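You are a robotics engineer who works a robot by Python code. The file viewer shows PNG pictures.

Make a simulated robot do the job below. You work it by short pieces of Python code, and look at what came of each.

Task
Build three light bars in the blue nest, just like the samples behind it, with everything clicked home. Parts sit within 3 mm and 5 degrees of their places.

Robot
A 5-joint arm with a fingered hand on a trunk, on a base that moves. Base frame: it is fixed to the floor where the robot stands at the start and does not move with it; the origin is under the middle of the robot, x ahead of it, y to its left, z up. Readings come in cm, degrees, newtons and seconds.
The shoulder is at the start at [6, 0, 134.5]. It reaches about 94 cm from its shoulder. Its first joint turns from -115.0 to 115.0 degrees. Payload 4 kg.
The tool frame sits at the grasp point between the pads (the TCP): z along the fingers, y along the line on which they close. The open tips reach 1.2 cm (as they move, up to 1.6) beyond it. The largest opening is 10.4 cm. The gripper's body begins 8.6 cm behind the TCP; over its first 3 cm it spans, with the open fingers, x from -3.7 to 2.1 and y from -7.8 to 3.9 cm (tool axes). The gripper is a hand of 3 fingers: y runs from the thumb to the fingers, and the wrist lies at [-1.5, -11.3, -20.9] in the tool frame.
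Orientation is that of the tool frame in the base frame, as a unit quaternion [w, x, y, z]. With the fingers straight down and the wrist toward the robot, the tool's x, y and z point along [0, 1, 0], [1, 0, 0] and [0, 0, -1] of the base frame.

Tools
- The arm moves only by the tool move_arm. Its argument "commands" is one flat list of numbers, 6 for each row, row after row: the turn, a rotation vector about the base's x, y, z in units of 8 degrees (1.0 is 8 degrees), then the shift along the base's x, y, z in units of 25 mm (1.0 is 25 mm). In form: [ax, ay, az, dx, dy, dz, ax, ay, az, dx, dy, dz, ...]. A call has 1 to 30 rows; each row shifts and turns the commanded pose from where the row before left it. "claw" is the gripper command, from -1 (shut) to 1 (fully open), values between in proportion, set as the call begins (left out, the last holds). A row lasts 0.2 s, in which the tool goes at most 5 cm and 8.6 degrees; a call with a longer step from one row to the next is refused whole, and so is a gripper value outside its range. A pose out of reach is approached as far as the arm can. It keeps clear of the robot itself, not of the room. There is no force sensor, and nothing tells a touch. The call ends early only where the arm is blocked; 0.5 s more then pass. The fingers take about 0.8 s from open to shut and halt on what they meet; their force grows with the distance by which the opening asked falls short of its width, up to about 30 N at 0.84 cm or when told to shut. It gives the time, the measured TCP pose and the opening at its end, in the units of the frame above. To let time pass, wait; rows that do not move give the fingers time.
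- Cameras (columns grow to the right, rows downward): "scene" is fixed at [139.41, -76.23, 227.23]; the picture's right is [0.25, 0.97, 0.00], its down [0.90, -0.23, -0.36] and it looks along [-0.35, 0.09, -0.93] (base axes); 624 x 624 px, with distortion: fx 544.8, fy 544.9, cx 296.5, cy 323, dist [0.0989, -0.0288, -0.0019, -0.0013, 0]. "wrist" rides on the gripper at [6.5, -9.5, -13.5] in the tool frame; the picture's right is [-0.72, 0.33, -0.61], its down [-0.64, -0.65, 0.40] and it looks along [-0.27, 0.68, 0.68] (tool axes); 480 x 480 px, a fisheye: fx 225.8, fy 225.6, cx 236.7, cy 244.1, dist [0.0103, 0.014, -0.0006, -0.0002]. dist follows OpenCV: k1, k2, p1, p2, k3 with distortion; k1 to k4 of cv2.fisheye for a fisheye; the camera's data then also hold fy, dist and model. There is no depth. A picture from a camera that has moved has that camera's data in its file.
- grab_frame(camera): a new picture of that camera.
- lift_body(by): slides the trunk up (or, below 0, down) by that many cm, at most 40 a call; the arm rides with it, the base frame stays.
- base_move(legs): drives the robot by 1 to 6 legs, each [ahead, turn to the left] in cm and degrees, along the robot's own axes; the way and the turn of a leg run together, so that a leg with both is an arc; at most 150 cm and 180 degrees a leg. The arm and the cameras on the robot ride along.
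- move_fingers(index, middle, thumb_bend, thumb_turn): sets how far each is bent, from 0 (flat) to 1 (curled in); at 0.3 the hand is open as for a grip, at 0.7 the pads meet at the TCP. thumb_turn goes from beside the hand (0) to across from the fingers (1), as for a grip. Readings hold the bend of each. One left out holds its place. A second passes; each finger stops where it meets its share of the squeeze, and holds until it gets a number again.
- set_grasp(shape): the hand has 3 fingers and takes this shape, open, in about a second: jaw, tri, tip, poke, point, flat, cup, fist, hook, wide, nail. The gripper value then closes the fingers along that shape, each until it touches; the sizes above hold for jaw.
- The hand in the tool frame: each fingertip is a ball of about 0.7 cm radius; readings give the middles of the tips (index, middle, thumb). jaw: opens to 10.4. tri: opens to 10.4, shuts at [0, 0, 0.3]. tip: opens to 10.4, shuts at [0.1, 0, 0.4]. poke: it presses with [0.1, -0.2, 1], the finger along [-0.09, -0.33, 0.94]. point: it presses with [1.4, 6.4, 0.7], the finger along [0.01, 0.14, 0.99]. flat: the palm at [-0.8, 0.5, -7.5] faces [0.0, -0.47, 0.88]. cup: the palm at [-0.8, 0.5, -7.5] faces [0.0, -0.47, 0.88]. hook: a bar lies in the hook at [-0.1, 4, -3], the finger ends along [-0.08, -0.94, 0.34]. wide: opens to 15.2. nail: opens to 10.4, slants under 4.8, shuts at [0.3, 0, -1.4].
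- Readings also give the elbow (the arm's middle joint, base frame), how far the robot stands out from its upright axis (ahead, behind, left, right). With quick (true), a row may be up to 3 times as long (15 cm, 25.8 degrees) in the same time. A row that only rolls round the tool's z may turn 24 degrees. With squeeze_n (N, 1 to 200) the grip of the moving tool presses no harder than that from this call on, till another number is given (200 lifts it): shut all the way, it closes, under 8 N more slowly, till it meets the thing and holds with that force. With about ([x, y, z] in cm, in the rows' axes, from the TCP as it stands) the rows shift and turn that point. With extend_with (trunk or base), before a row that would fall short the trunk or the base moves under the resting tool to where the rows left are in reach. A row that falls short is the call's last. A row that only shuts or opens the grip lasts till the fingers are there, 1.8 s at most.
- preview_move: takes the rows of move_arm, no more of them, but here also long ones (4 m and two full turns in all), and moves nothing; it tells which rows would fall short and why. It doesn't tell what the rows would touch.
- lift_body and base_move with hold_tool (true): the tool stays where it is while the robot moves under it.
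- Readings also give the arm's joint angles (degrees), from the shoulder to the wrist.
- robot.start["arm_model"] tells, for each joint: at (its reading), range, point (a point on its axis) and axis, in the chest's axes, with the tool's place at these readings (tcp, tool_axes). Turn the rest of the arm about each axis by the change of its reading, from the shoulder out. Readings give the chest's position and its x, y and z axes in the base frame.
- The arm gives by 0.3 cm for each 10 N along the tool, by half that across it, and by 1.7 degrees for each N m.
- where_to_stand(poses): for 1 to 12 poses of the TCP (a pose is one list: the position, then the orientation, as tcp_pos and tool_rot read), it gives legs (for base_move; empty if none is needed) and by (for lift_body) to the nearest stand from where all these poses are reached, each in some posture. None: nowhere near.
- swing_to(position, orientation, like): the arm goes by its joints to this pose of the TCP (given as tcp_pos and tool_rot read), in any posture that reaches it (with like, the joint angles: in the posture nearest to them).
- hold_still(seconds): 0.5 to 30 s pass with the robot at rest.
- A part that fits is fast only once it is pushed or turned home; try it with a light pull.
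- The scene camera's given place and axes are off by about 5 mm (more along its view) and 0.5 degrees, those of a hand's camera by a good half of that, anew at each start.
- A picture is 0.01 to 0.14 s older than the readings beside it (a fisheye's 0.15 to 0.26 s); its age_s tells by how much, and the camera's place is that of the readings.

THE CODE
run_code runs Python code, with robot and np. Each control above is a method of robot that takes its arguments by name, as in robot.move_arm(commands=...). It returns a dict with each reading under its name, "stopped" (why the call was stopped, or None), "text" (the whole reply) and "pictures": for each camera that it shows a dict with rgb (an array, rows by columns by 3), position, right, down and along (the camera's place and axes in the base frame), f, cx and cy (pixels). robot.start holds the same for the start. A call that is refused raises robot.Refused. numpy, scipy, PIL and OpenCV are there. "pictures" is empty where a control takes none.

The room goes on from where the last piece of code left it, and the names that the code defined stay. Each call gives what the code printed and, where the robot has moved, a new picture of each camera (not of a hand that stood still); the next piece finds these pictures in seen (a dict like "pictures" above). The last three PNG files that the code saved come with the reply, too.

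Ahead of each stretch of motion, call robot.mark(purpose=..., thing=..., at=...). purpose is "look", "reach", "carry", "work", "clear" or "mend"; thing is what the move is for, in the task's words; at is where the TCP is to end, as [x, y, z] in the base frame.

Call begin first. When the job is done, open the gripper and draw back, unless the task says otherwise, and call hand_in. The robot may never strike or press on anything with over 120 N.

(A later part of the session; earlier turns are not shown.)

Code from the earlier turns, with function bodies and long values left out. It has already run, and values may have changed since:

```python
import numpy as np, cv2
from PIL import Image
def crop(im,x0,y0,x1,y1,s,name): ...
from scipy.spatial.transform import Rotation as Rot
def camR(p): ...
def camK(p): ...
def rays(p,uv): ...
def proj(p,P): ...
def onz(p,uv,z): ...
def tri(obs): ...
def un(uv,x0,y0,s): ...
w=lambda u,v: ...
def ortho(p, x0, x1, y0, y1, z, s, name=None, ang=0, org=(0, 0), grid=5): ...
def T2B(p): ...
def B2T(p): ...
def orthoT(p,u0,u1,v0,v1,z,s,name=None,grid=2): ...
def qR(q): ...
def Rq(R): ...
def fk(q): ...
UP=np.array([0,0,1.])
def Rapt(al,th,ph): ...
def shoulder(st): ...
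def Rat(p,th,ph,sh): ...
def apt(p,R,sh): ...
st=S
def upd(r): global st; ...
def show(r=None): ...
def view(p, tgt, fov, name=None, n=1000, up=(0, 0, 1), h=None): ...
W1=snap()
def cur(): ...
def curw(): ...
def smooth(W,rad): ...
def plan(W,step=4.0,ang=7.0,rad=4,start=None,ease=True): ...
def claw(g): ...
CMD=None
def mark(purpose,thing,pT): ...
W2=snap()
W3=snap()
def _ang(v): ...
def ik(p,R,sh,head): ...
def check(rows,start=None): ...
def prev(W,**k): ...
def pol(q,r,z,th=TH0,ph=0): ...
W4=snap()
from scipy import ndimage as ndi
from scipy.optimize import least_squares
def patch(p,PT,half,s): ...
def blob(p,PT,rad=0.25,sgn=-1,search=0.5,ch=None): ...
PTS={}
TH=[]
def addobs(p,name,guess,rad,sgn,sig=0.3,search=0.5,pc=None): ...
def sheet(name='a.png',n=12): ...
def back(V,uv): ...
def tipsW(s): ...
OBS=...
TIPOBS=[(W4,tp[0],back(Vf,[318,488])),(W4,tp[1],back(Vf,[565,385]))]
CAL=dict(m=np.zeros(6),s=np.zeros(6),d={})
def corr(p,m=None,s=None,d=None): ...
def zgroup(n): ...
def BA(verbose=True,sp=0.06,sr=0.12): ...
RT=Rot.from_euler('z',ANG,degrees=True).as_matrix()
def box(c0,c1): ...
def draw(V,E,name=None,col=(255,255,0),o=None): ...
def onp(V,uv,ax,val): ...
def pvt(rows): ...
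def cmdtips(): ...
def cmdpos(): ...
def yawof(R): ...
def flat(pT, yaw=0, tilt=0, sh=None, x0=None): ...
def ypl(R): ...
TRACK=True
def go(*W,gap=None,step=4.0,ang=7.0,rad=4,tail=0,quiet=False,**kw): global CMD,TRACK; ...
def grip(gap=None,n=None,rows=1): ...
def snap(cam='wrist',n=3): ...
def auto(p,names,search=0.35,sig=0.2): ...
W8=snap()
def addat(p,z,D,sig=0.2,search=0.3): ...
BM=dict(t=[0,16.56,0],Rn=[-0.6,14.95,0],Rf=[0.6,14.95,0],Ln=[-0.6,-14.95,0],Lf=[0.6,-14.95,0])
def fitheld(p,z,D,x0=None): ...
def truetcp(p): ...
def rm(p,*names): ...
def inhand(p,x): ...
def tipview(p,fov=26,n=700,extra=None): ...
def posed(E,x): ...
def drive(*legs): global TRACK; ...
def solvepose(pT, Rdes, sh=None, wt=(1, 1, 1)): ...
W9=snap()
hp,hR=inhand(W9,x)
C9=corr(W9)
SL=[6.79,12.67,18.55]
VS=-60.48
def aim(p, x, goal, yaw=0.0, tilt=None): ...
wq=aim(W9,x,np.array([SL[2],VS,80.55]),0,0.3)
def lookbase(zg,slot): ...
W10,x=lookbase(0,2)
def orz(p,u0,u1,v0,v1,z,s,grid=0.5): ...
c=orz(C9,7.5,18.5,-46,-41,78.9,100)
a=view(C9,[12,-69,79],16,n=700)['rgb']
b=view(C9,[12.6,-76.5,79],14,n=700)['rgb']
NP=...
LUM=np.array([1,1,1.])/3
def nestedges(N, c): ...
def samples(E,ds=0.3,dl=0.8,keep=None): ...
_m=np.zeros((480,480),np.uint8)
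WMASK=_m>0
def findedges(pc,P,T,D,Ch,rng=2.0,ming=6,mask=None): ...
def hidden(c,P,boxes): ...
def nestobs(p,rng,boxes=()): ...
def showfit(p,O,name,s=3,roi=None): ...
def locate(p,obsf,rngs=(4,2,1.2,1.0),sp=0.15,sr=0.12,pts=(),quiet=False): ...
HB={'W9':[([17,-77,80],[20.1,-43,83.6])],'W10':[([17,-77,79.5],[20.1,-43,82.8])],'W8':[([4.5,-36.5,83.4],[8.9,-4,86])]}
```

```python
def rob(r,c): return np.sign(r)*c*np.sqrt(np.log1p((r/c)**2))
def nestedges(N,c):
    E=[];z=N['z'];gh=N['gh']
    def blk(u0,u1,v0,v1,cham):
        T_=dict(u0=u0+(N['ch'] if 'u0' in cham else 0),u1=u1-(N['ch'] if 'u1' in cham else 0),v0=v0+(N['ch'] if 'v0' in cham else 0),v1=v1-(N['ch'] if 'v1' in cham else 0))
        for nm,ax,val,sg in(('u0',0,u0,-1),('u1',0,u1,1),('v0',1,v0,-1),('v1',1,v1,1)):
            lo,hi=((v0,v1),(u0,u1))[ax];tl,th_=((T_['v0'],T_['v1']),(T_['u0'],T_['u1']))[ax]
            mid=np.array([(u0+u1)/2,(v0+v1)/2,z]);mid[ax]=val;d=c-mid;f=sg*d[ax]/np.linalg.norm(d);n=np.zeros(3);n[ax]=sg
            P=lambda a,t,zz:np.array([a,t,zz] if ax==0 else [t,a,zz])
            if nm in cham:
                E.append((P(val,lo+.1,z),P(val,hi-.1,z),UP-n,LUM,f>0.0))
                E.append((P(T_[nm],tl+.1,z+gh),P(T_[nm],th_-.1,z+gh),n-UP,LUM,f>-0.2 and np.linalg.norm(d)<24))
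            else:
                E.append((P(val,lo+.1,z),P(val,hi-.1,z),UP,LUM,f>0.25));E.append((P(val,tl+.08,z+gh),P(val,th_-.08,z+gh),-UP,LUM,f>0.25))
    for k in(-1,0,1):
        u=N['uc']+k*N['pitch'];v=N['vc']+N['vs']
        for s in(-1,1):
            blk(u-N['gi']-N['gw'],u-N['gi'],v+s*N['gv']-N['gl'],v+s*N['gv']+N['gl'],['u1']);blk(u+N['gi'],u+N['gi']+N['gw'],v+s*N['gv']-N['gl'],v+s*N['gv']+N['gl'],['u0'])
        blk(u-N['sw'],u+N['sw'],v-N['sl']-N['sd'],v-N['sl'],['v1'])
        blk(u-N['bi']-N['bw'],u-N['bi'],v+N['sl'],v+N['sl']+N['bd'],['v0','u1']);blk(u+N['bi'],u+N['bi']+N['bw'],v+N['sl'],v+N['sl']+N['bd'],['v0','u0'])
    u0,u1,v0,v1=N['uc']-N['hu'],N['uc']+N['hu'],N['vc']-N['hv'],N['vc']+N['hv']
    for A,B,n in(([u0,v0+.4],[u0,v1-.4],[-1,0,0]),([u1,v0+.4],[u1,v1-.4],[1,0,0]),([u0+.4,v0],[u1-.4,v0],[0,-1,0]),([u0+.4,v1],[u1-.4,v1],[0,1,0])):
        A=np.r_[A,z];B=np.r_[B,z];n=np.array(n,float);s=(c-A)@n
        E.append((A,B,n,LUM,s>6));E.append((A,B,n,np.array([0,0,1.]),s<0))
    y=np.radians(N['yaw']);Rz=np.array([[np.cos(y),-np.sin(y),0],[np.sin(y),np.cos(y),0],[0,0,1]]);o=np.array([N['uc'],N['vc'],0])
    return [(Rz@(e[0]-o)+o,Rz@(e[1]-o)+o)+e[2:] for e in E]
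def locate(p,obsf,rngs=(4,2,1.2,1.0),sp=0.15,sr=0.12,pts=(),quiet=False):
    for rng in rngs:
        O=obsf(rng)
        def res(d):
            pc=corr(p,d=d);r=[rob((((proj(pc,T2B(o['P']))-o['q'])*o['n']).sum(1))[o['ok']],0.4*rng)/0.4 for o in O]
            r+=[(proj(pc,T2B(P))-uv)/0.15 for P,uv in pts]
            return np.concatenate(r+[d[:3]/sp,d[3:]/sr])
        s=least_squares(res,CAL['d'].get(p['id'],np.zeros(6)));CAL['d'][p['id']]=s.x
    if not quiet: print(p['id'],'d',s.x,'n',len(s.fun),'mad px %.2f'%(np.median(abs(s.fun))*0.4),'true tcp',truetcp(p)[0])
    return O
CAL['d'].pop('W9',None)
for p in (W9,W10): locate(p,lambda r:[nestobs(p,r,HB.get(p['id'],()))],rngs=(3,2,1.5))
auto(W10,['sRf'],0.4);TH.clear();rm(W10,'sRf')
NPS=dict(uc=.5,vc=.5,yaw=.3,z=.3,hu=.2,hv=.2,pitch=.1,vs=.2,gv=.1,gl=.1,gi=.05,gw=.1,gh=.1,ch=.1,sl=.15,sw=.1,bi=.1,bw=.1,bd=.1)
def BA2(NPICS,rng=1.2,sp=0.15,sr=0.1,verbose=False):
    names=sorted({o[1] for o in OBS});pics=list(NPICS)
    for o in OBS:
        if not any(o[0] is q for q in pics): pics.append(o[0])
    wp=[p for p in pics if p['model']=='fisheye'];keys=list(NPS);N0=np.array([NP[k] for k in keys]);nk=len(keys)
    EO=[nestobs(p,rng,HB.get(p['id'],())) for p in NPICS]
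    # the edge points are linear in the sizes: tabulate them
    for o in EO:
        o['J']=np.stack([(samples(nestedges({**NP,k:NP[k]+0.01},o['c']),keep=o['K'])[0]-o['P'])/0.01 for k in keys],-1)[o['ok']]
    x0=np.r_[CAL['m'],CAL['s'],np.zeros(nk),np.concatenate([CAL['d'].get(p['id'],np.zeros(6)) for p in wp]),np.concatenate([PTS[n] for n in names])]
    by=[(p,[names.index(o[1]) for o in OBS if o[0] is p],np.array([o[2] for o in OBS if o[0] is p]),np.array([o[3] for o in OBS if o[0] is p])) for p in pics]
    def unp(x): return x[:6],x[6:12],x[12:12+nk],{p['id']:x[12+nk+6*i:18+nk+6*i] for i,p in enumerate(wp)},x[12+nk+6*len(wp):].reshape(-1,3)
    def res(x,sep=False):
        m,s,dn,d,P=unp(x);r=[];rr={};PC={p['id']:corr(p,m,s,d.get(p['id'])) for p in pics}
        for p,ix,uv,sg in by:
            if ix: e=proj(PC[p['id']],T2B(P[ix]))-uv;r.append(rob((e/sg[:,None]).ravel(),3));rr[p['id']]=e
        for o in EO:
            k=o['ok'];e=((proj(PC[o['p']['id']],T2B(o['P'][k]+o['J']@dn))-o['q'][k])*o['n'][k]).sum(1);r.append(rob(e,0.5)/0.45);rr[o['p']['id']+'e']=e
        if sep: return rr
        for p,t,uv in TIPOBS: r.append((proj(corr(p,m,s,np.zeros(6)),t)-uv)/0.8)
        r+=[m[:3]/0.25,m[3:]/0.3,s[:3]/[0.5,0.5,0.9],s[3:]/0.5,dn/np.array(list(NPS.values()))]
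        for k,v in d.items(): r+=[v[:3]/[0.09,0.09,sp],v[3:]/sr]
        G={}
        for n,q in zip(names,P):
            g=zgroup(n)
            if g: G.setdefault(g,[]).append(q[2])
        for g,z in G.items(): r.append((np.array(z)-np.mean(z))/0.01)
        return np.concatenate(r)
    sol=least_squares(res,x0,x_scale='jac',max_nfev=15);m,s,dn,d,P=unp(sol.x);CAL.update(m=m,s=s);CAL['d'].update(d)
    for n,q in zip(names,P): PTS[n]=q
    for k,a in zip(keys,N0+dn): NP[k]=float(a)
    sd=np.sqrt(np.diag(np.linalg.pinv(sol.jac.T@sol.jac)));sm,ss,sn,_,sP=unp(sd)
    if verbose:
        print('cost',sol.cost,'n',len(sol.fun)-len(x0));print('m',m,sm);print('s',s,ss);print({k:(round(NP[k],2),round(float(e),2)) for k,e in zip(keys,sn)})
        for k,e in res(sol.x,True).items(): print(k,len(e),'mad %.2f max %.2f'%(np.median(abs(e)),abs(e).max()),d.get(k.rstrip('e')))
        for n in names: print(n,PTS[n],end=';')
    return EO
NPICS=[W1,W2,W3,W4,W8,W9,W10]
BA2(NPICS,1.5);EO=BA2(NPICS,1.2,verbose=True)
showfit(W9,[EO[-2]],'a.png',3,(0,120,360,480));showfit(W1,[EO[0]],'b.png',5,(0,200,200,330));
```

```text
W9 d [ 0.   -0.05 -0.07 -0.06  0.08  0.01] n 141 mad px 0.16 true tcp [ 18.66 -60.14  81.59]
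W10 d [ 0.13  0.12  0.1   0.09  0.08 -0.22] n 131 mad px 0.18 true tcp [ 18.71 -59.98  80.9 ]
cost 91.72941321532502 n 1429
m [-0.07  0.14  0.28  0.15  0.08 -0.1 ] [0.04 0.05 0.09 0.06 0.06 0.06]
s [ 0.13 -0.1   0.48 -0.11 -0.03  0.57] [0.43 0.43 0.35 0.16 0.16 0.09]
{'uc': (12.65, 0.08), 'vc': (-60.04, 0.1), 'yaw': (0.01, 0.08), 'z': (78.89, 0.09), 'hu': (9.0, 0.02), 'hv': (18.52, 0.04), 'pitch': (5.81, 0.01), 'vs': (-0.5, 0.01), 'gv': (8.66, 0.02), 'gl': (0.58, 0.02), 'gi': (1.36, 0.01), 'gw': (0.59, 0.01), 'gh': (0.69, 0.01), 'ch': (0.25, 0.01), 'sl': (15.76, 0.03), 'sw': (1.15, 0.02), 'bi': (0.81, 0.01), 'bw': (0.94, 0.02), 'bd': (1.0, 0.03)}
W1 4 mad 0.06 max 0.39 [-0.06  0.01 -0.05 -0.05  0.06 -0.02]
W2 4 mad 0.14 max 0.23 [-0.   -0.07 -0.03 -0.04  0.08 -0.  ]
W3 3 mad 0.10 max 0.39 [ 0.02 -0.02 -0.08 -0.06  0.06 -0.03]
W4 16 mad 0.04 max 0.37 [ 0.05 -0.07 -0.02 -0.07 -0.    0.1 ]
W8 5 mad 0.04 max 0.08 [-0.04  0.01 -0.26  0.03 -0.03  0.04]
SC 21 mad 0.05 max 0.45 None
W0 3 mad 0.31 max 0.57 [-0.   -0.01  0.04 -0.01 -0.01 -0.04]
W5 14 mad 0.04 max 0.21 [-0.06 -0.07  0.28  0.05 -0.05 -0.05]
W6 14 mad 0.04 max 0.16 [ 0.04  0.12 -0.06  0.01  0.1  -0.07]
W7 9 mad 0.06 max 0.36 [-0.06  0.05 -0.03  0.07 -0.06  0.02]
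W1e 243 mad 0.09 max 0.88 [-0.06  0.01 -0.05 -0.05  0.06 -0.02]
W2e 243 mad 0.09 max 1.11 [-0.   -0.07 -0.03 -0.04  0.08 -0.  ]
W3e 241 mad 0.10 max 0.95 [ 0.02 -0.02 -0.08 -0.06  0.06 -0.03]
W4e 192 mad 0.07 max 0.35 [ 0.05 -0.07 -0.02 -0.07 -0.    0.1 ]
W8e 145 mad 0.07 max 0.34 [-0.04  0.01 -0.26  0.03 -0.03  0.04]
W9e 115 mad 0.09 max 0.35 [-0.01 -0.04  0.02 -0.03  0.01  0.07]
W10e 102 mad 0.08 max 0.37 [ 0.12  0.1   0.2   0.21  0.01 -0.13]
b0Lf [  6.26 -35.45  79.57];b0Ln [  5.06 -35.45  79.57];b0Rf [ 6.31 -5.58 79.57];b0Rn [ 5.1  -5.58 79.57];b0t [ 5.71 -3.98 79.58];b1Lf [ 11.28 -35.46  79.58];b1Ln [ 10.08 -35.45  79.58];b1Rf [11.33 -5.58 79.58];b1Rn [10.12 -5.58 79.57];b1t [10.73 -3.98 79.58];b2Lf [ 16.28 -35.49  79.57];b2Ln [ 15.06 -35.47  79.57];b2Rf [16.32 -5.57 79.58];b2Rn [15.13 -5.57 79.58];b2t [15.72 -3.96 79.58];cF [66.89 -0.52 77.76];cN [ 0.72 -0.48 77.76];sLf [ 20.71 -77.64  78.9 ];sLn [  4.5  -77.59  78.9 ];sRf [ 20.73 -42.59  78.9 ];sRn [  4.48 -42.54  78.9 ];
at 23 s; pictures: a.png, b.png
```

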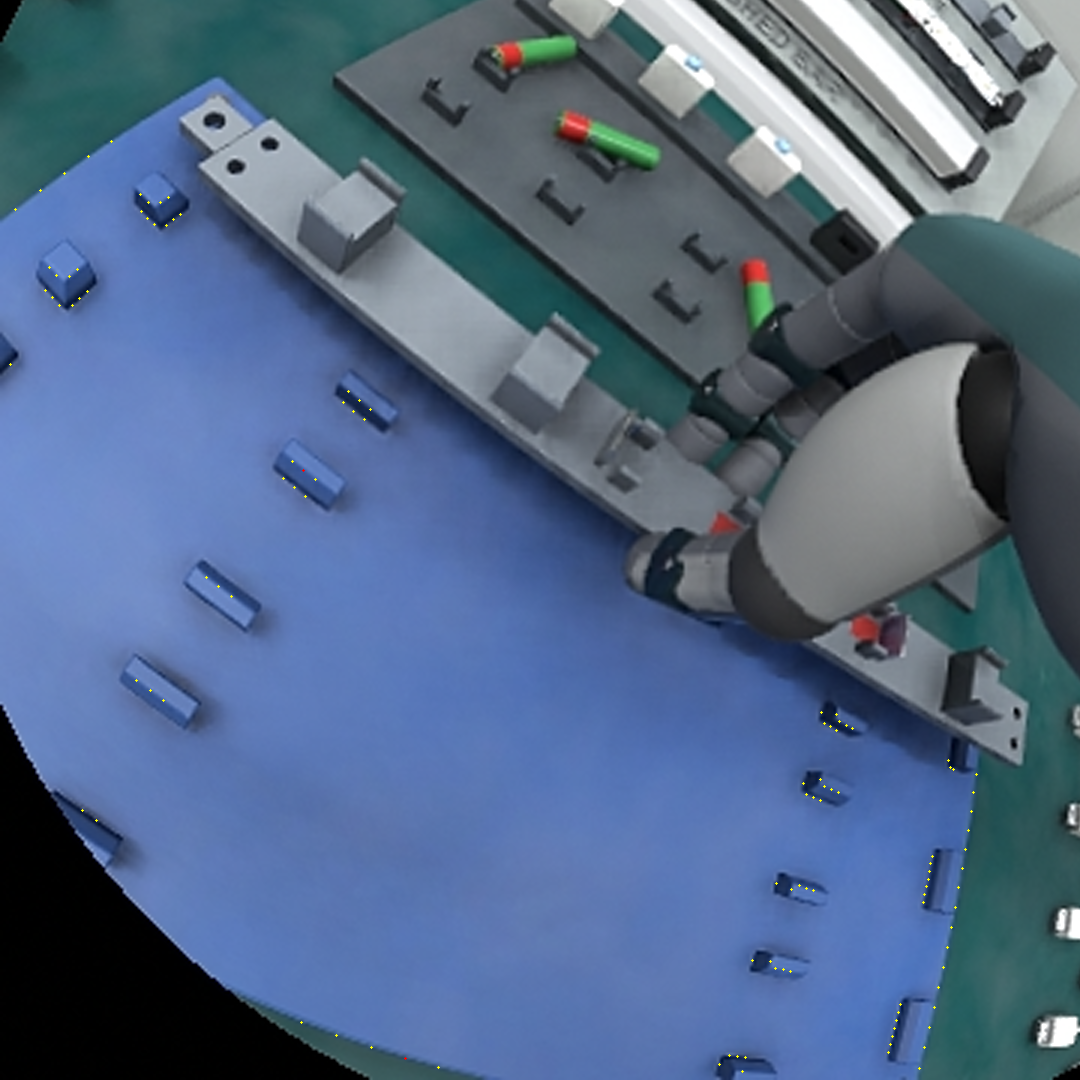

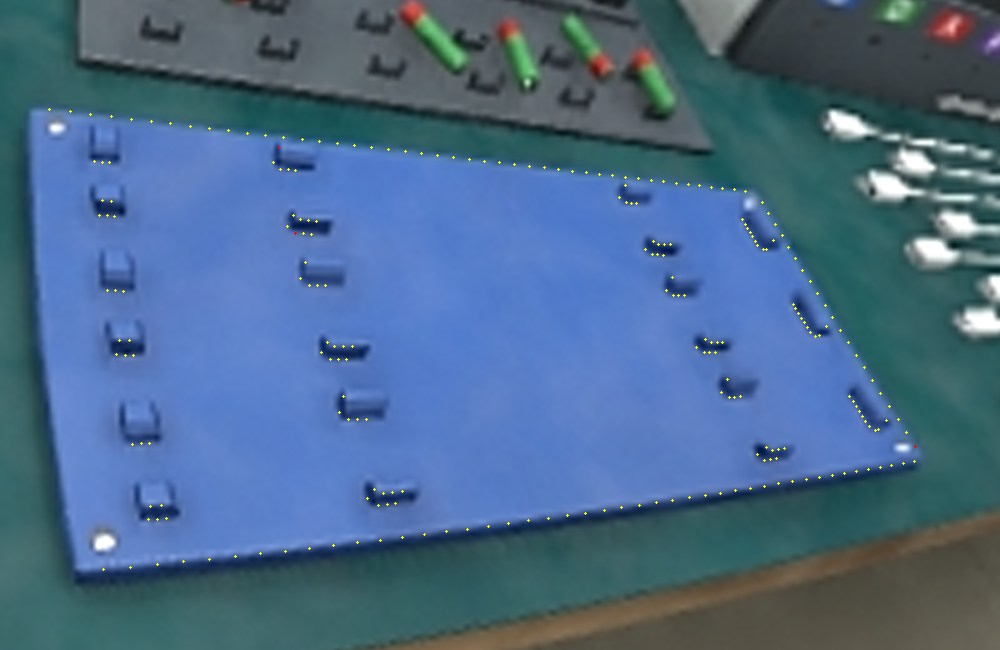

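```python
import inspect
NP['go']=-0.22;NP['gl']=0.8;NP['gv']=8.66;NPS['go']=0.1;NPS.pop('gl')
_ne=nestedges
def nestedges(N,c):
    E=[];z=N['z'];gh=N['gh']
    def blk(u0,u1,v0,v1,cham):
        T_=dict(u0=u0+(N['ch'] if 'u0' in cham else 0),u1=u1-(N['ch'] if 'u1' in cham else 0),v0=v0+(N['ch'] if 'v0' in cham else 0),v1=v1-(N['ch'] if 'v1' in cham else 0))
        for nm,ax,val,sg in(('u0',0,u0,-1),('u1',0,u1,1),('v0',1,v0,-1),('v1',1,v1,1)):
            lo,hi=((v0,v1),(u0,u1))[ax];tl,th_=((T_['v0'],T_['v1']),(T_['u0'],T_['u1']))[ax]
            mid=np.array([(u0+u1)/2,(v0+v1)/2,z]);mid[ax]=val;d=c-mid;f=sg*d[ax]/np.linalg.norm(d);n=np.zeros(3);n[ax]=sg
            P=lambda a,t,zz:np.array([a,t,zz] if ax==0 else [t,a,zz])
            if nm in cham:
                E.append((P(val,lo+.1,z),P(val,hi-.1,z),UP-n,LUM,f>0.0))
                E.append((P(T_[nm],tl+.1,z+gh),P(T_[nm],th_-.1,z+gh),n-UP,LUM,f>-0.2 and np.linalg.norm(d)<24))
            else:
                E.append((P(val,lo+.1,z),P(val,hi-.1,z),UP,LUM,f>0.25));E.append((P(val,tl+.08,z+gh),P(val,th_-.08,z+gh),-UP,LUM,f>0.25))
    for k in(-1,0,1):
        u=N['uc']+k*N['pitch'];v=N['vc']+N['vs'];g=v+N['go']
        for s in(-1,1):
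            blk(u-N['gi']-N['gw'],u-N['gi'],g+s*N['gv']-N['gl'],g+s*N['gv']+N['gl'],['u1']);blk(u+N['gi'],u+N['gi']+N['gw'],g+s*N['gv']-N['gl'],g+s*N['gv']+N['gl'],['u0'])
        blk(u-N['sw'],u+N['sw'],v-N['sl']-N['sd'],v-N['sl'],['v1'])
        blk(u-N['bi']-N['bw'],u-N['bi'],v+N['sl'],v+N['sl']+N['bd'],['v0','u1']);blk(u+N['bi'],u+N['bi']+N['bw'],v+N['sl'],v+N['sl']+N['bd'],['v0','u0'])
    u0,u1,v0,v1=N['uc']-N['hu'],N['uc']+N['hu'],N['vc']-N['hv'],N['vc']+N['hv']
    for A,B,n in(([u0,v0+.4],[u0,v1-.4],[-1,0,0]),([u1,v0+.4],[u1,v1-.4],[1,0,0]),([u0+.4,v0],[u1-.4,v0],[0,-1,0]),([u0+.4,v1],[u1-.4,v1],[0,1,0])):
        A=np.r_[A,z];B=np.r_[B,z];n=np.array(n,float);s=(c-A)@n
        E.append((A,B,n,LUM,s>6));E.append((A,B,n,np.array([0,0,1.]),s<0))
    y=np.radians(N['yaw']);Rz=np.array([[np.cos(y),-np.sin(y),0],[np.sin(y),np.cos(y),0],[0,0,1]]);o=np.array([N['uc'],N['vc'],0])
    return [(Rz@(e[0]-o)+o,Rz@(e[1]-o)+o)+e[2:] for e in E]
SL=[NP['uc']+k*NP['pitch'] for k in(-1,0,1)];VS=NP['vc']+NP['vs'];ZN=NP['z'];print(SL,VS,ZN)
BM=dict(t=[0,16.54,0],Rn=[-0.6,14.94,0],Rf=[0.6,14.94,0],Ln=[-0.6,-14.94,0],Lf=[0.6,-14.94,0])
def xR(x): return Rot.from_rotvec(np.radians(x[3:])).as_matrix()
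def fitbase(p,x0,names=None,sheetname='b.png'):
    pc=corr(p);names=names or list(BM);M0=np.array([BM[n] for n in names]);x=np.array(x0,float)
    # coarse search over lean and yaw for dark holes, then blobs
    g=pc['rgb'].astype(np.float32).mean(2);dg=ndi.gaussian_filter(g,3.0)-ndi.gaussian_filter(g,1.0);dg=dg/np.maximum(ndi.gaussian_filter(g,4),30)
    best=(-1e9,x)
    G=np.array(np.meshgrid(np.arange(-.3,.31,.1),np.arange(-.3,.31,.1),np.arange(-.3,.31,.15),np.arange(-4,4.1,.5),[0],np.arange(-3,3.1,.4))).reshape(6,-1).T+x
    Rm=Rot.from_rotvec(np.radians(G[:,3:])).as_matrix();P=np.einsum('nij,kj->nki',Rm,M0)+G[:,None,:3];uv=proj(pc,T2B(P))
    sc=ndi.map_coordinates(dg,[uv[...,1],uv[...,0]],order=1);sc=np.minimum(sc,0.3).sum(1);x=G[sc.argmax()]
    uv=[]
    for n,gq in zip(names,M0@xR(x).T+x[:3]):
        a,Q,o=blob(pc,gq,0.3 if n=='t' else 0.24,-1,0.3);uv.append(a);TH.append(o)
    uv=np.array(uv)
    def res(x): return np.r_[((proj(pc,T2B(M0@xR(x).T+x[:3]))-uv)/0.12).ravel(),x[4]/6]
    s=least_squares(res,x);print('base',s.x,'cost',round(s.cost,2))
    if sheetname: sheet(sheetname)
    else: TH.clear()
    return s.x
x=fitbase(W10,[18.6,-60.4,80.8,-3,0,-0.5]);print(inhand(W10,x),truetcp(W10)[0])
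x9=fitbase(W9,[18.65,-60.45,81.47,-3.19,0,-1.75],sheetname=None);print(inhand(W9,x9))
```

```text
[6.8307245998241335, 12.645560388175651, 18.46039617652717] -60.543166975086095 78.89236689261239
base [ 18.69 -60.59  80.79  -2.02  -0.2   -0.56] cost 2.95
(array([-0.58, -0.01,  0.23]), array([[ 0.  ,  1.  ,  0.02],
       [ 1.  , -0.  ,  0.  ],
       [ 0.  ,  0.02, -1.  ]])) [ 18.7 -60.   81. ]
base [ 18.65 -60.51  81.5   -3.1   -0.65  -1.64] cost 1.53
(array([-0.39,  0.01,  0.18]), array([[ 0.01,  1.  ,  0.05],
       [ 1.  , -0.01,  0.  ],
       [ 0.  ,  0.05, -1.  ]]))
at 23 s; pictures: b.png
```

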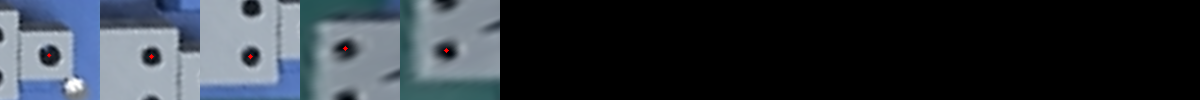

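```python
w1=aim(W10,x,np.array([SL[2]-0.03,VS,80.7]),0);w2=aim(W10,x,np.array([SL[2]-0.03,VS,79.9]),0)
go(w1,w2,step=0.4,rad=0.1)
def boxof(x,lo,hi):
    P=posed(box(lo,hi),x).reshape(-1,3);return (P.min(0),P.max(0))
def baseboxes(x):
    return [boxof(x,[-1.35,a,-0.6],[1.35,a+4.1,0]) for a in np.arange(-15.6,16,4.1)]+[boxof(x,[-1.1,a-0.8,0],[1.2,a+0.8,2]) for a in(-10.9,5.6,11.7)]+[boxof(x,[-0.9,-7.8,0],[0.9,3.3,1.0])]
BASES={}
def nestlook(x0=None,names=None,extra=(),rngs=(3,2,1.2)):
    p=snap();bx=list(extra)+(baseboxes(x0) if x0 is not None else [])
    for k,xb in BASES.items(): bx+=baseboxes(xb)
    HB[p['id']]=bx;O=locate(p,lambda r:[nestobs(p,r,bx)],rngs=rngs)
    return p,(fitbase(p,x0,names) if x0 is not None else None)
W11,x=nestlook(np.array([SL[2],VS,79.9,-1,0,0]));print(st['fingertips'])
orthoT(corr(W11),9,24,-80,-40,79.5,33,'a.png',grid=1);
```

```text
t 23.9 tcp [ 18.28 -60.14  80.19] yaw,tilt,lean [-0.25  0.49 -1.68] gap 1.73 rows 4 err [ 0.   -0.07  0.3 ] rot [ 0.1  -0.19 -0.41]
W11 d [ 0.03  0.04  0.02 -0.02 -0.02  0.08] n 173 mad px 0.11 true tcp [ 18.32 -60.1   80.21]
base [ 18.27 -60.74  80.16  -2.23  -0.88  -0.81] cost 0.43
[[0.44, 1.61, 0.48], [-1.09, 1.7, 0.36], [0.0, -1.89, 0.26]]
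at 24 s; pictures: scene, wrist, b.png, a.png
```

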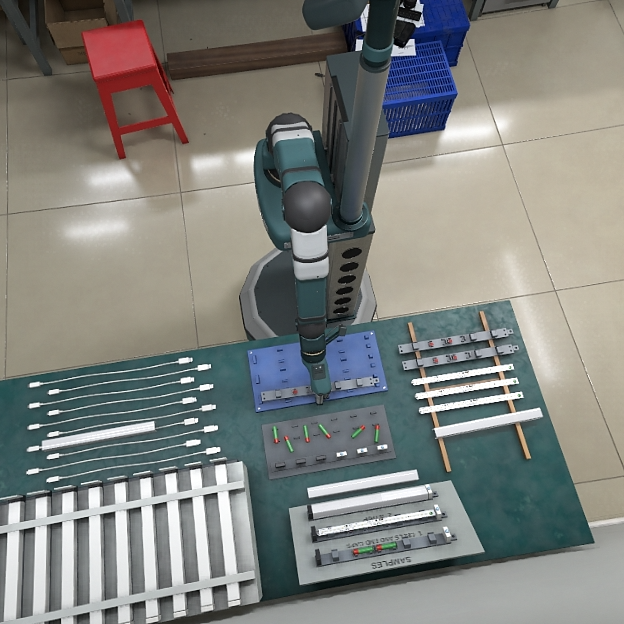

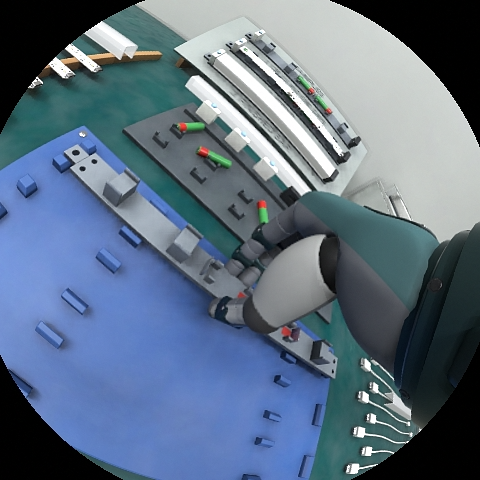

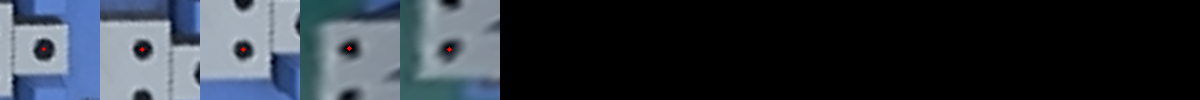

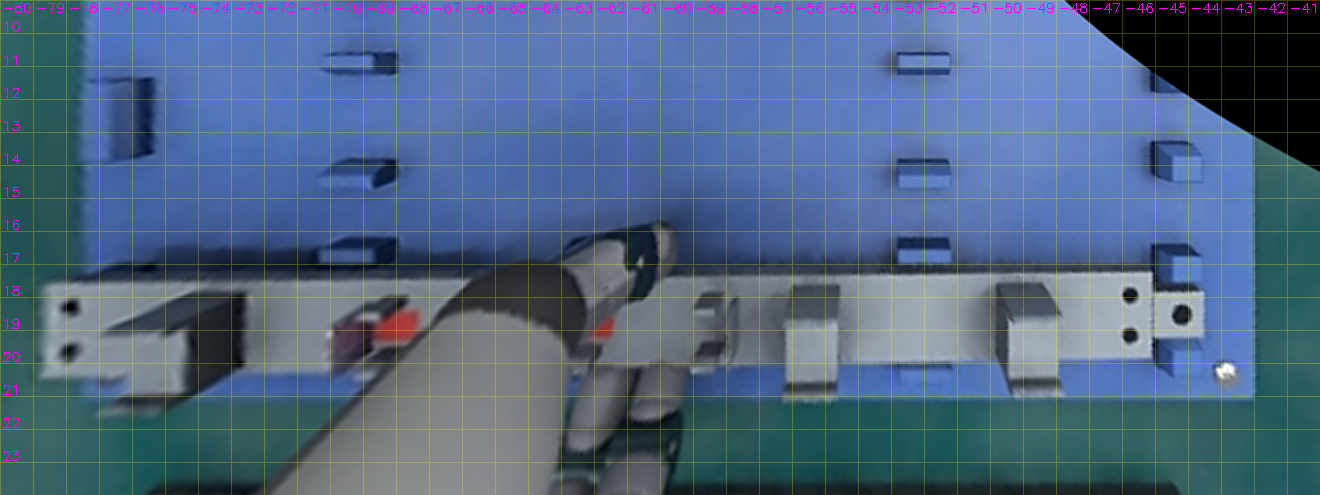

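```python
def rel(du=0,dv=0,dz=0,dyaw=0):
    pc=B2T(cmdpos());y=ypl(CMD[1] if TRACK else cur()[1]);a=apt(*cur(),shoulder(st));return flat(pc+[du,dv,dz],y[0]+dyaw,y[1],x0=[a[1],a[2]+0.01])
go(rel(0.22,0.19,0.27,0.3),step=0.3)
W12,x=nestlook(x+[0.2,0.2,0,0,0,0.7])
print(x[0]+15*np.radians(x[5]),x[0]-15*np.radians(x[5]))
```

```text
t 24.7 tcp [ 18.54 -59.97  80.3 ] yaw,tilt,lean [ 0.39  0.32 -1.85] gap 1.74 rows 3 err [ 0.04 -0.1   0.14] rot [-0.06 -0.02 -0.06]
W12 d [-0.12 -0.12  0.12  0.29 -0.07 -0.33] n 160 mad px 0.09 true tcp [ 18.42 -60.09  80.42]
base [ 18.42 -60.64  80.14  -2.2   -0.88   0.09] cost 1.44
18.442972651193493 18.39438858147961
at 25 s; pictures: scene, wrist, b.png
```

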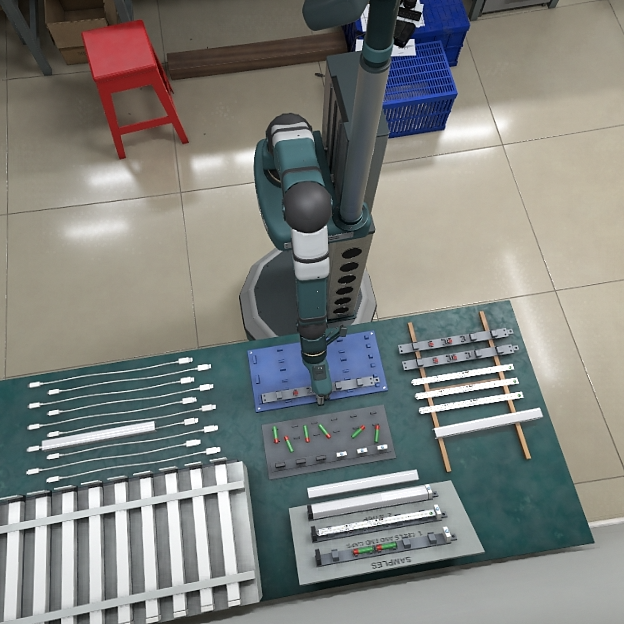

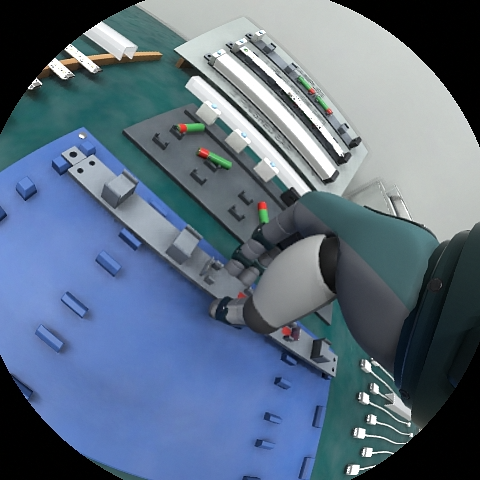

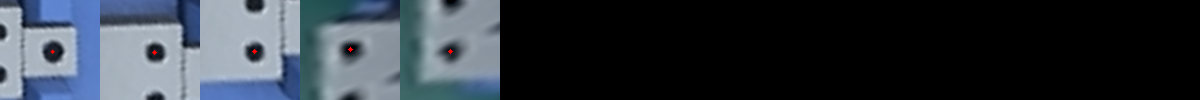

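```python
mark('clear','first light bar base',[14,-60,85])
grip(3.3)
go(flat([18.4,-60,82.5],-2.2),flat([13,-60,85],-2.2),step=2.5,rad=1.5)
W13,x=nestlook(np.array([SL[2],VS,79.45,0,0,0]))
BASES[2]=x
```

```text
t 26.0 tcp [ 18.55 -59.94  80.22] [ 0.39  0.24 -1.94] gap 3.64 bend [0.57, 0.58, 0.56, 1.0] tips [[0.51, 2.36, 0.31], [-1.01, 2.29, 0.24], [0.15, -2.26, 0.14]]
t 27.6 tcp [ 12.94 -59.93  85.11] yaw,tilt,lean [-2.21 -0.15 -0.17] gap 3.09 rows 5 err [-0.06  0.07  0.11] rot [ 0.09  0.15 -0.01]
W13 d [ 0.01 -0.02  0.05 -0.01 -0.04  0.09] n 225 mad px 0.13 true tcp [ 12.96 -59.94  85.16]
base [ 18.49 -60.54  79.48   0.11   0.5    0.06] cost 0.21
at 28 s; pictures: scene, wrist, b.png
```

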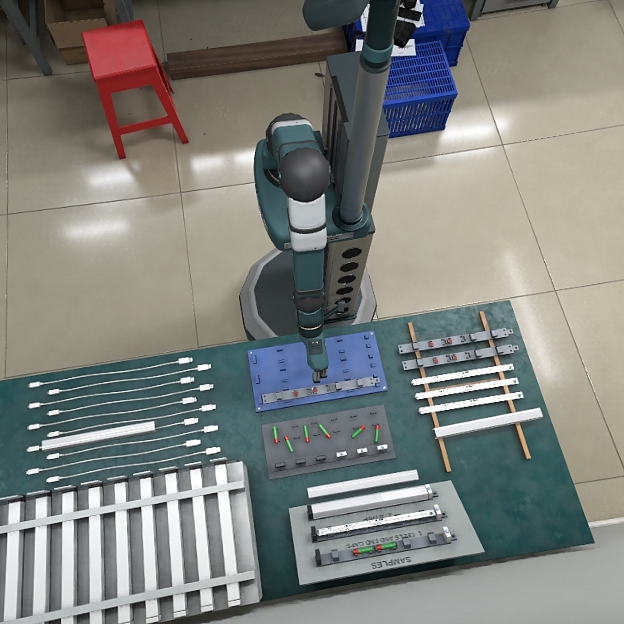

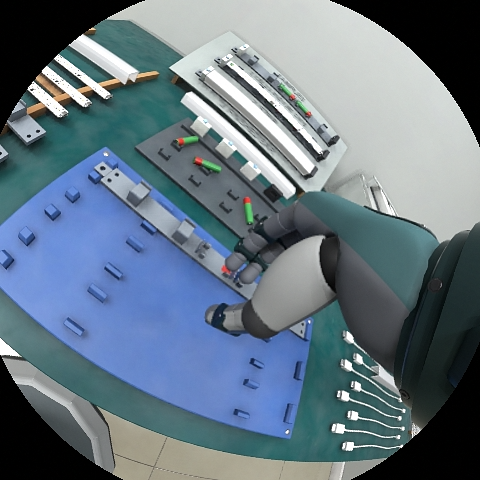

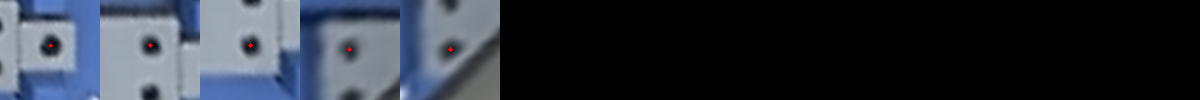

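```python
mark('reach','second light bar base',[10.72,-19.65,79.85])
drive([-38.4,0])
go(flat([10.68,-19.65,83.5]),flat([10.68,-19.65,81.5]),gap=3.4,step=2.5,rad=1.5)
def raillook(names):
    p=snap();pc=corr(p);pts=[]
    for n in names:
        uv,Q,o=blob(pc,PTS[n],0.3 if(n[0]=='s' or n[-1]=='t') else 0.24,1 if n[0]=='s' else -1,0.5);pts.append((PTS[n],uv));TH.append(o)
    sheet('b.png');bx=[([0,-36.3,77],[40,0,81.6])]+sum([baseboxes(b) for b in BASES.values()],[])
    locate(p,lambda r:[nestobs(p,r,bx)],rngs=(1.5,1.0),pts=pts);return p
W14=raillook(['b1t','b1Rn','b1Rf','b2t','b2Rn','b2Rf','b1Ln','b1Lf']);print(st['fingertips'])
```

```text
t 30.1 tcpT [ 12.1  -21.54  85.07] al,th,ph,off [-2.36 37.01  0.48  0.15] gap 3.09 shT [-35.35 -21.12 118.52] head -88.63 q [-86.3, 44.0, 0.0, 126.0, 0.0, -26.9, -0.3]
t 31.0 tcp [ 10.47 -19.77  81.41] yaw,tilt,lean [-0.34 -0.16 -0.01] gap 3.14 rows 3 err [-0.21 -0.12 -0.09] rot [ 0.02  0.16 -0.34]
W14 d [ 0.12  0.13  0.29  0.07 -0.17  0.07] n 145 mad px 0.18 true tcp [ 10.59 -19.64  81.7 ]
[[0.64, 2.37, 0.39], [-1.06, 2.38, 0.45], [-0.02, -2.51, 0.29]]
at 31 s; pictures: scene, wrist, b.png
```

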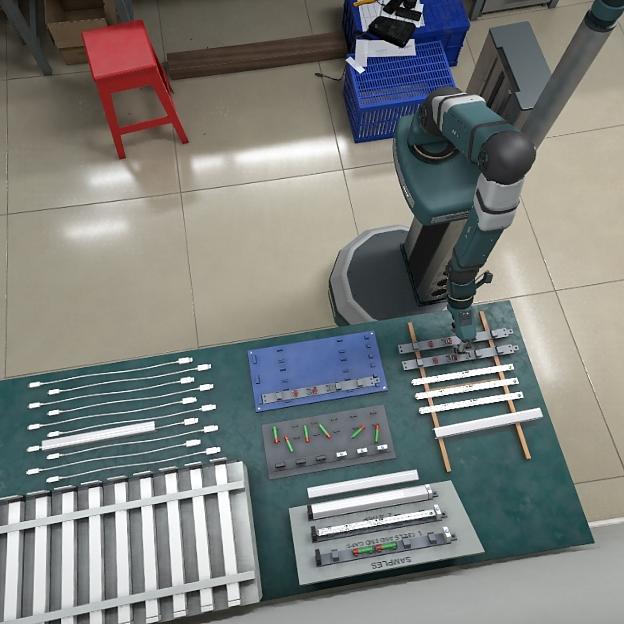

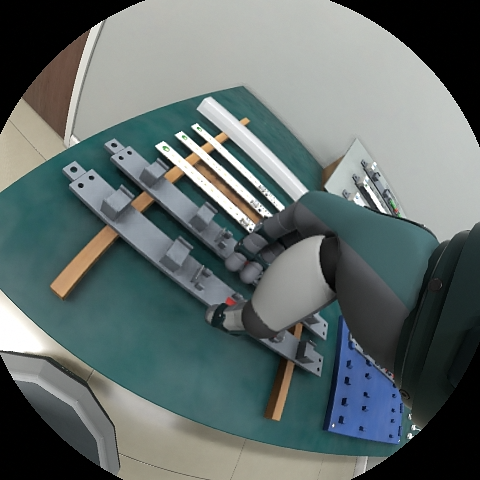

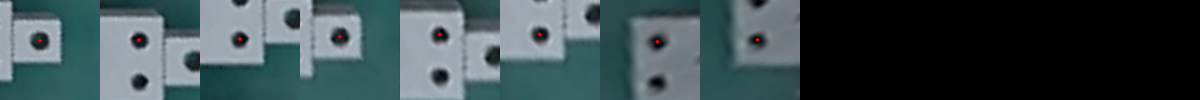

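```python
go(flat([10.76,-19.65,79.72]),step=0.8)
grip(n=15)
mark('carry','second light bar base',[SL[1],VS+0.9,80.2])
go(flat([10.76,-19.65,81.5]),flat([11.5,-19.65,83.5]),step=1.5,rad=1)
print(st['finger_gap'],st['fingertips'])
W15=snap();t,R=truetcp(W15)
x=fitbase(W15,np.r_[t+[0,-0.87,-0.25],0,0,0]);hp,hR=inhand(W15,x);print(hp,hR)
```

```text
t 32.1 tcp [ 10.85 -19.77  79.79] yaw,tilt,lean [-0.34  0.16  0.01] gap 3.14 rows 4 err [ 0.09 -0.12  0.07] rot [ 0.12 -0.16 -0.34]
t 33.4 tcp [ 10.76 -19.75  79.75] [-0.26 -0.32 -0.02] gap 2.17 bend [0.62, 0.61, 0.62, 1.0] tips [[0.53, 1.82, 0.38], [-1.15, 1.86, 0.44], [0.05, -1.71, 0.31]]
t 34.5 tcp [ 11.43 -19.69  83.59] yaw,tilt,lean [-0.26 -0.32 -0.02] gap 2.17 rows 4 err [-0.07 -0.04  0.09] rot [ 0.09  0.32 -0.26]
2.17 [[0.53, 1.82, 0.38], [-1.15, 1.86, 0.44], [0.05, -1.71, 0.31]]
base [ 11.57 -20.61  83.62   1.16   1.13  -0.84] cost 5.24
[-0.92  0.14 -0.03] [[-0.01  1.   -0.02]
 [ 1.    0.01  0.01]
 [ 0.01 -0.02 -1.  ]]
at 35 s; pictures: scene, wrist, b.png
```

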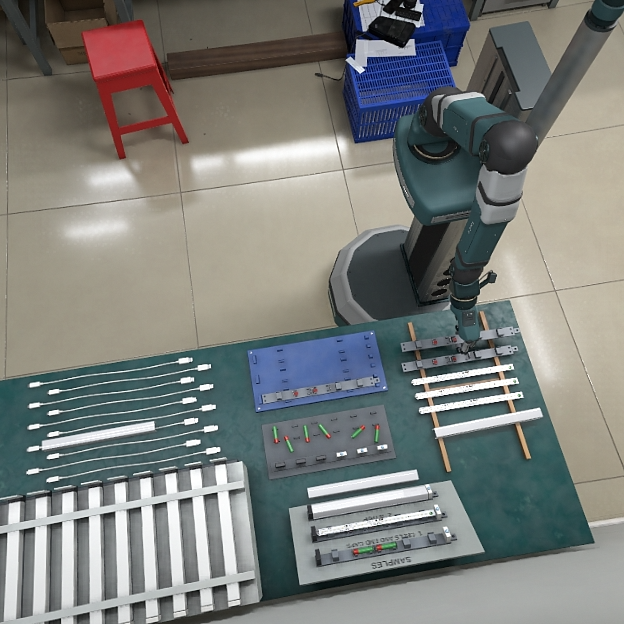

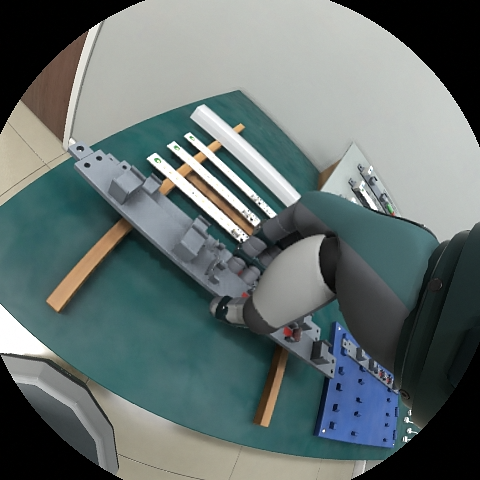

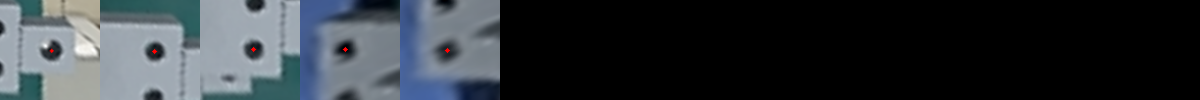

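```python
drive([40.6,0])
def placepose(goal,yaw,hp,hR):
    # level closing line, held part at goal with that yaw
    y0=np.degrees(np.arctan2((hR[:,0])[0],(hR[:,0])[1]))
    wq=flat(goal,yaw-y0)
    for i in range(3):
        R=RT.T@Rat(T2B(wq[:3]),wq[3],wq[4],shoulder(st))[0];wq=flat(goal-R@hp,yaw-y0)
    return wq,np.r_[goal,np.degrees(Rot.from_matrix(R@hR).as_rotvec())]
wq,x0=placepose(np.array([SL[1],VS,80.9]),0,hp,hR);print(x0)
go(wq,step=1.5)
W16,x=nestlook(x0);print(inhand(W16,x)[0],B2T(cmdpos()))
```

```text
t 37.3 tcpT [ 12.54 -59.79  83.47] al,th,ph,off [-0.13 36.68 -0.09 -0.09] gap 2.17 shT [-34.29 -61.16 118.37] head -88.63 q [-88.2, 46.4, 0.0, 126.2, 0.0, -29.4, 0.0]
[ 12.65 -60.54  80.9    0.8    0.81  -0.01]
t 38.2 tcp [ 12.34 -59.62  80.89] yaw,tilt,lean [ 0.39  0.17 -0.16] gap 2.17 rows 3 err [-0.15  0.    0.02] rot [ 0.21 -0.17 -0.18]
W16 d [ 0.02  0.01  0.18  0.   -0.05  0.06] n 174 mad px 0.10 true tcp [ 12.36 -59.61  81.07]
base [ 12.62 -60.46  81.03   0.85   0.51  -0.14] cost 1.64
[-0.86  0.25  0.04] [ 12.49 -59.63  80.86]
at 38 s; pictures: scene, wrist, b.png
```

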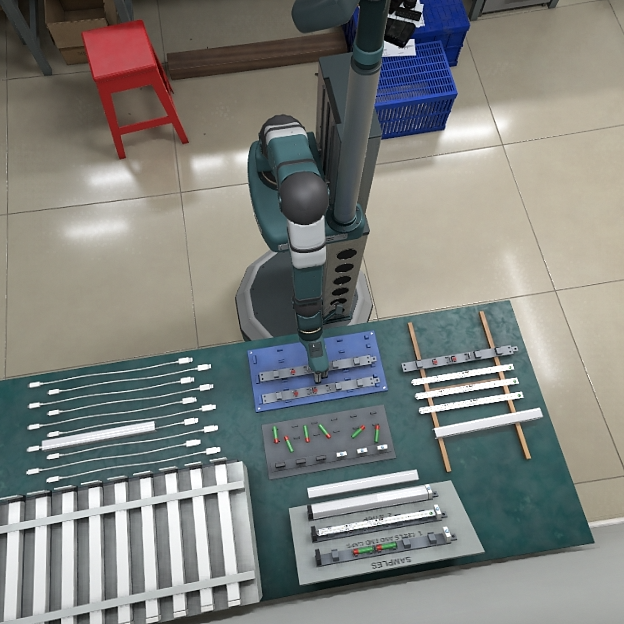

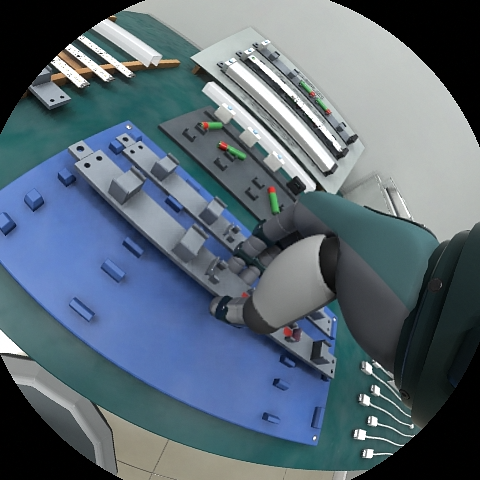

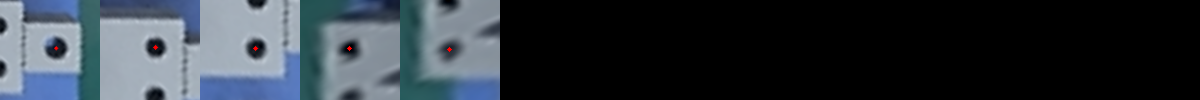

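```python
go(rel(-0.03,-0.07,-0.8,0.1),step=0.4)
W17,x=nestlook(x+[0,-0.05,-0.8,0,0,0])
if abs(x[0]-SL[1])<0.15 and abs(x[1]-VS)<0.25 and abs(x[5])<0.6:
    mark('clear','second light bar base',[13,-59.6,84])
    grip(3.3)
    go(rel(0,0,2.5),flat([14,-59.6,84.5],0.5),step=2.5,rad=1.5)
    W18,x=nestlook(np.array([SL[1],VS,79.48,0,0,0]));BASES[1]=x
```

```text
t 39.2 tcp [ 12.4  -59.65  80.19] yaw,tilt,lean [ 0.8   0.02 -0.65] gap 2.23 rows 4 err [-0.07  0.06  0.13] rot [ 0.03 -0.02  0.13]
W17 d [-0.01 -0.09 -0.04  0.01 -0.02  0.01] n 180 mad px 0.09 true tcp [ 12.38 -59.73  80.15]
base [ 12.52 -60.51  80.19  -0.13   0.08   0.36] cost 0.43
t 40.4 tcp [ 12.53 -59.71  80.29] [ 0.71  0.1  -0.56] gap 3.28 bend [0.58, 0.58, 0.57, 1.0] tips [[0.7, 2.28, 0.41], [-1.04, 2.31, 0.38], [0.02, -2.27, 0.32]]
t 41.4 tcp [ 13.81 -59.59  84.6 ] yaw,tilt,lean [ 0.71  0.03 -0.65] gap 3.43 rows 3 err [-0.19  0.01  0.1 ] rot [-0.19 -0.03  0.21]
W18 d [-0.22 -0.03 -0.08 -0.01 -0.    0.13] n 207 mad px 0.13 true tcp [ 13.58 -59.61  84.52]
base [ 12.61 -60.57  79.5    0.2   -0.03  -0.02] cost 0.56
at 41 s; pictures: scene, wrist, b.png
```

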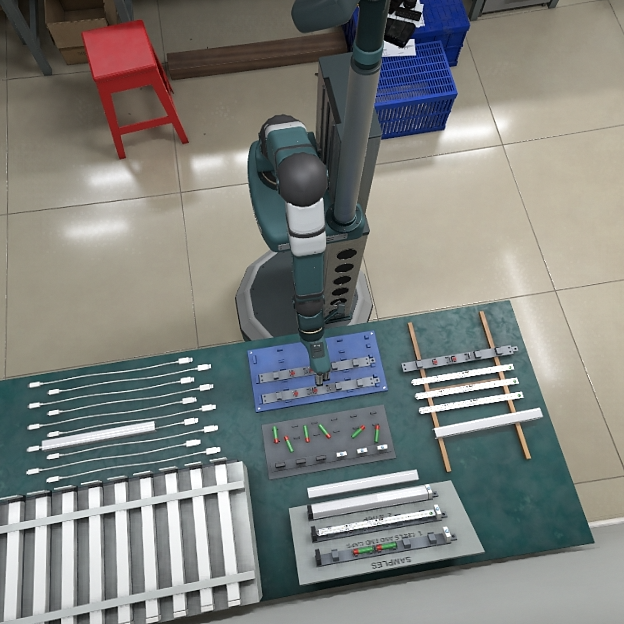

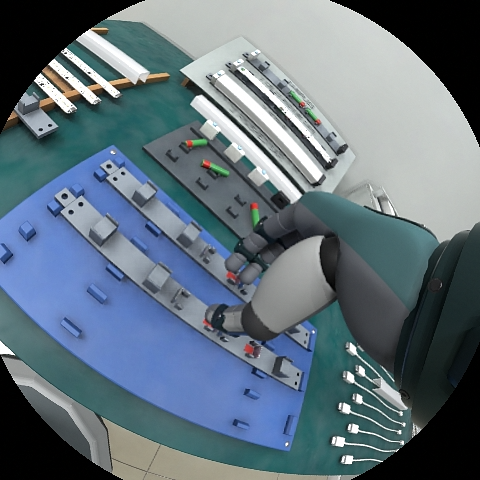

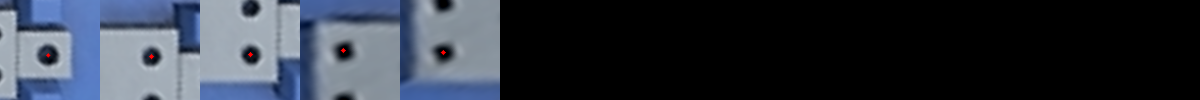

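```python
mark('reach','third light bar base',[15.7,-19.7,79.85])
drive([-40.2,0])
go(flat([15.7,-19.7,83.2]),flat([15.7,-19.7,81.5]),step=2.5,rad=1.5)
W19=raillook(['b2t','b2Rn','b2Rf','b2Ln','b2Lf']);e=truetcp(W19)[0]-B2T(cmdpos());print(e)
```

```text
t 44.2 tcpT [ 12.72 -18.74  84.55] al,th,ph,off [-0.14 37.11  1.09  0.11] gap 3.48 shT [-35.46 -20.1  118.49] head -88.43 q [-88.5, 45.2, 0.0, 124.5, 0.0, -26.8, -0.8]
t 45.2 tcp [ 15.66 -19.61  81.47] yaw,tilt,lean [-0.1   0.04 -0.81] gap 3.48 rows 3 err [-0.04  0.09 -0.03] rot [ 0.04 -0.04 -0.1 ]
W19 d [-0.21  0.26  0.09 -0.08  0.25 -0.34] n 76 mad px 0.31 true tcp [ 15.45 -19.35  81.56]
[-0.25  0.36  0.05]
at 45 s; pictures: scene, wrist, b.png
```

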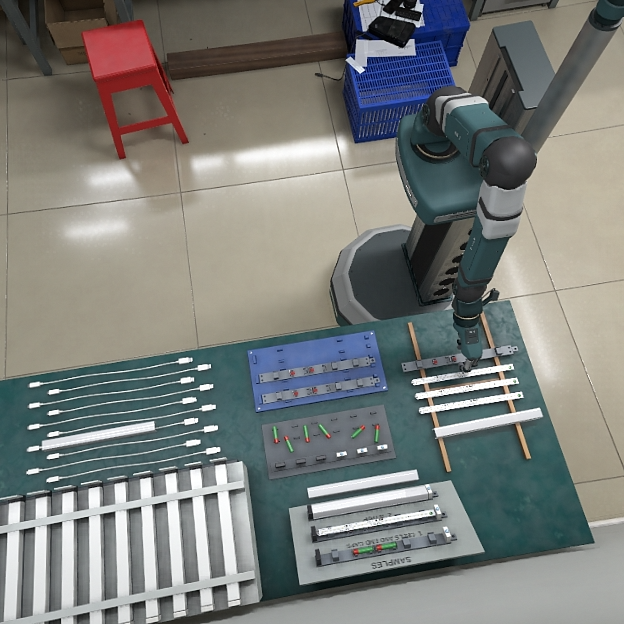

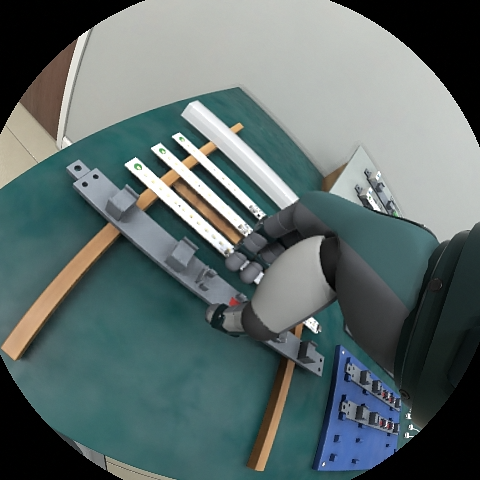

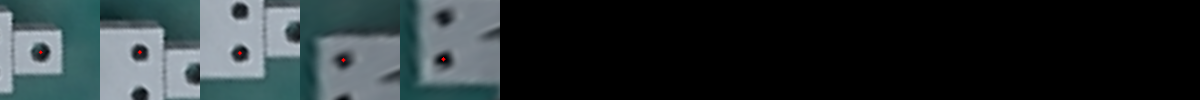

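```python
go(flat([15.9,-20.0,80.9],0.2),flat([15.9,-20.0,79.76],0.2),step=0.8,rad=0.3)
grip(n=15)
mark('carry','third light bar base',[SL[0],VS+0.9,80.2])
go(flat([15.9,-20.0,81.5],0.2),flat([11,-20.0,84.0],0.2),step=2,rad=1.2)
W20=snap();t,R=truetcp(W20)
x=fitbase(W20,np.r_[t+[0,-0.87,-0.1],0,0,0]);hp,hR=inhand(W20,x);print(hp,hR,st['fingertips'])
```

```text
t 46.3 tcp [ 15.89 -19.98  79.8 ] yaw,tilt,lean [-0.1  -0.12 -0.98] gap 3.48 rows 4 err [-0.01  0.02  0.04] rot [ 0.06  0.12 -0.3 ]
t 47.4 tcp [ 15.89 -19.98  79.82] [-0.1  -0.12 -0.98] gap 2.41 bend [0.63, 0.62, 0.6, 1.0] tips [[0.55, 1.77, 0.39], [-1.07, 1.74, 0.38], [0.01, -2.0, 0.31]]
t 48.8 tcp [ 10.9  -19.98  83.96] yaw,tilt,lean [-0.18 -0.03 -1.06] gap 2.31 rows 5 err [-0.1   0.02 -0.04] rot [ 0.07  0.03 -0.38]
base [ 10.86 -20.87  83.78  -0.48   1.16  -0.94] cost 0.6
[-0.89 -0.04  0.2 ] [[-0.01  1.   -0.01]
 [ 1.    0.01  0.02]
 [ 0.02 -0.01 -1.  ]] [[0.55, 1.77, 0.39], [-1.07, 1.74, 0.38], [-0.01, -1.91, 0.27]]
at 49 s; pictures: scene, wrist, b.png
```

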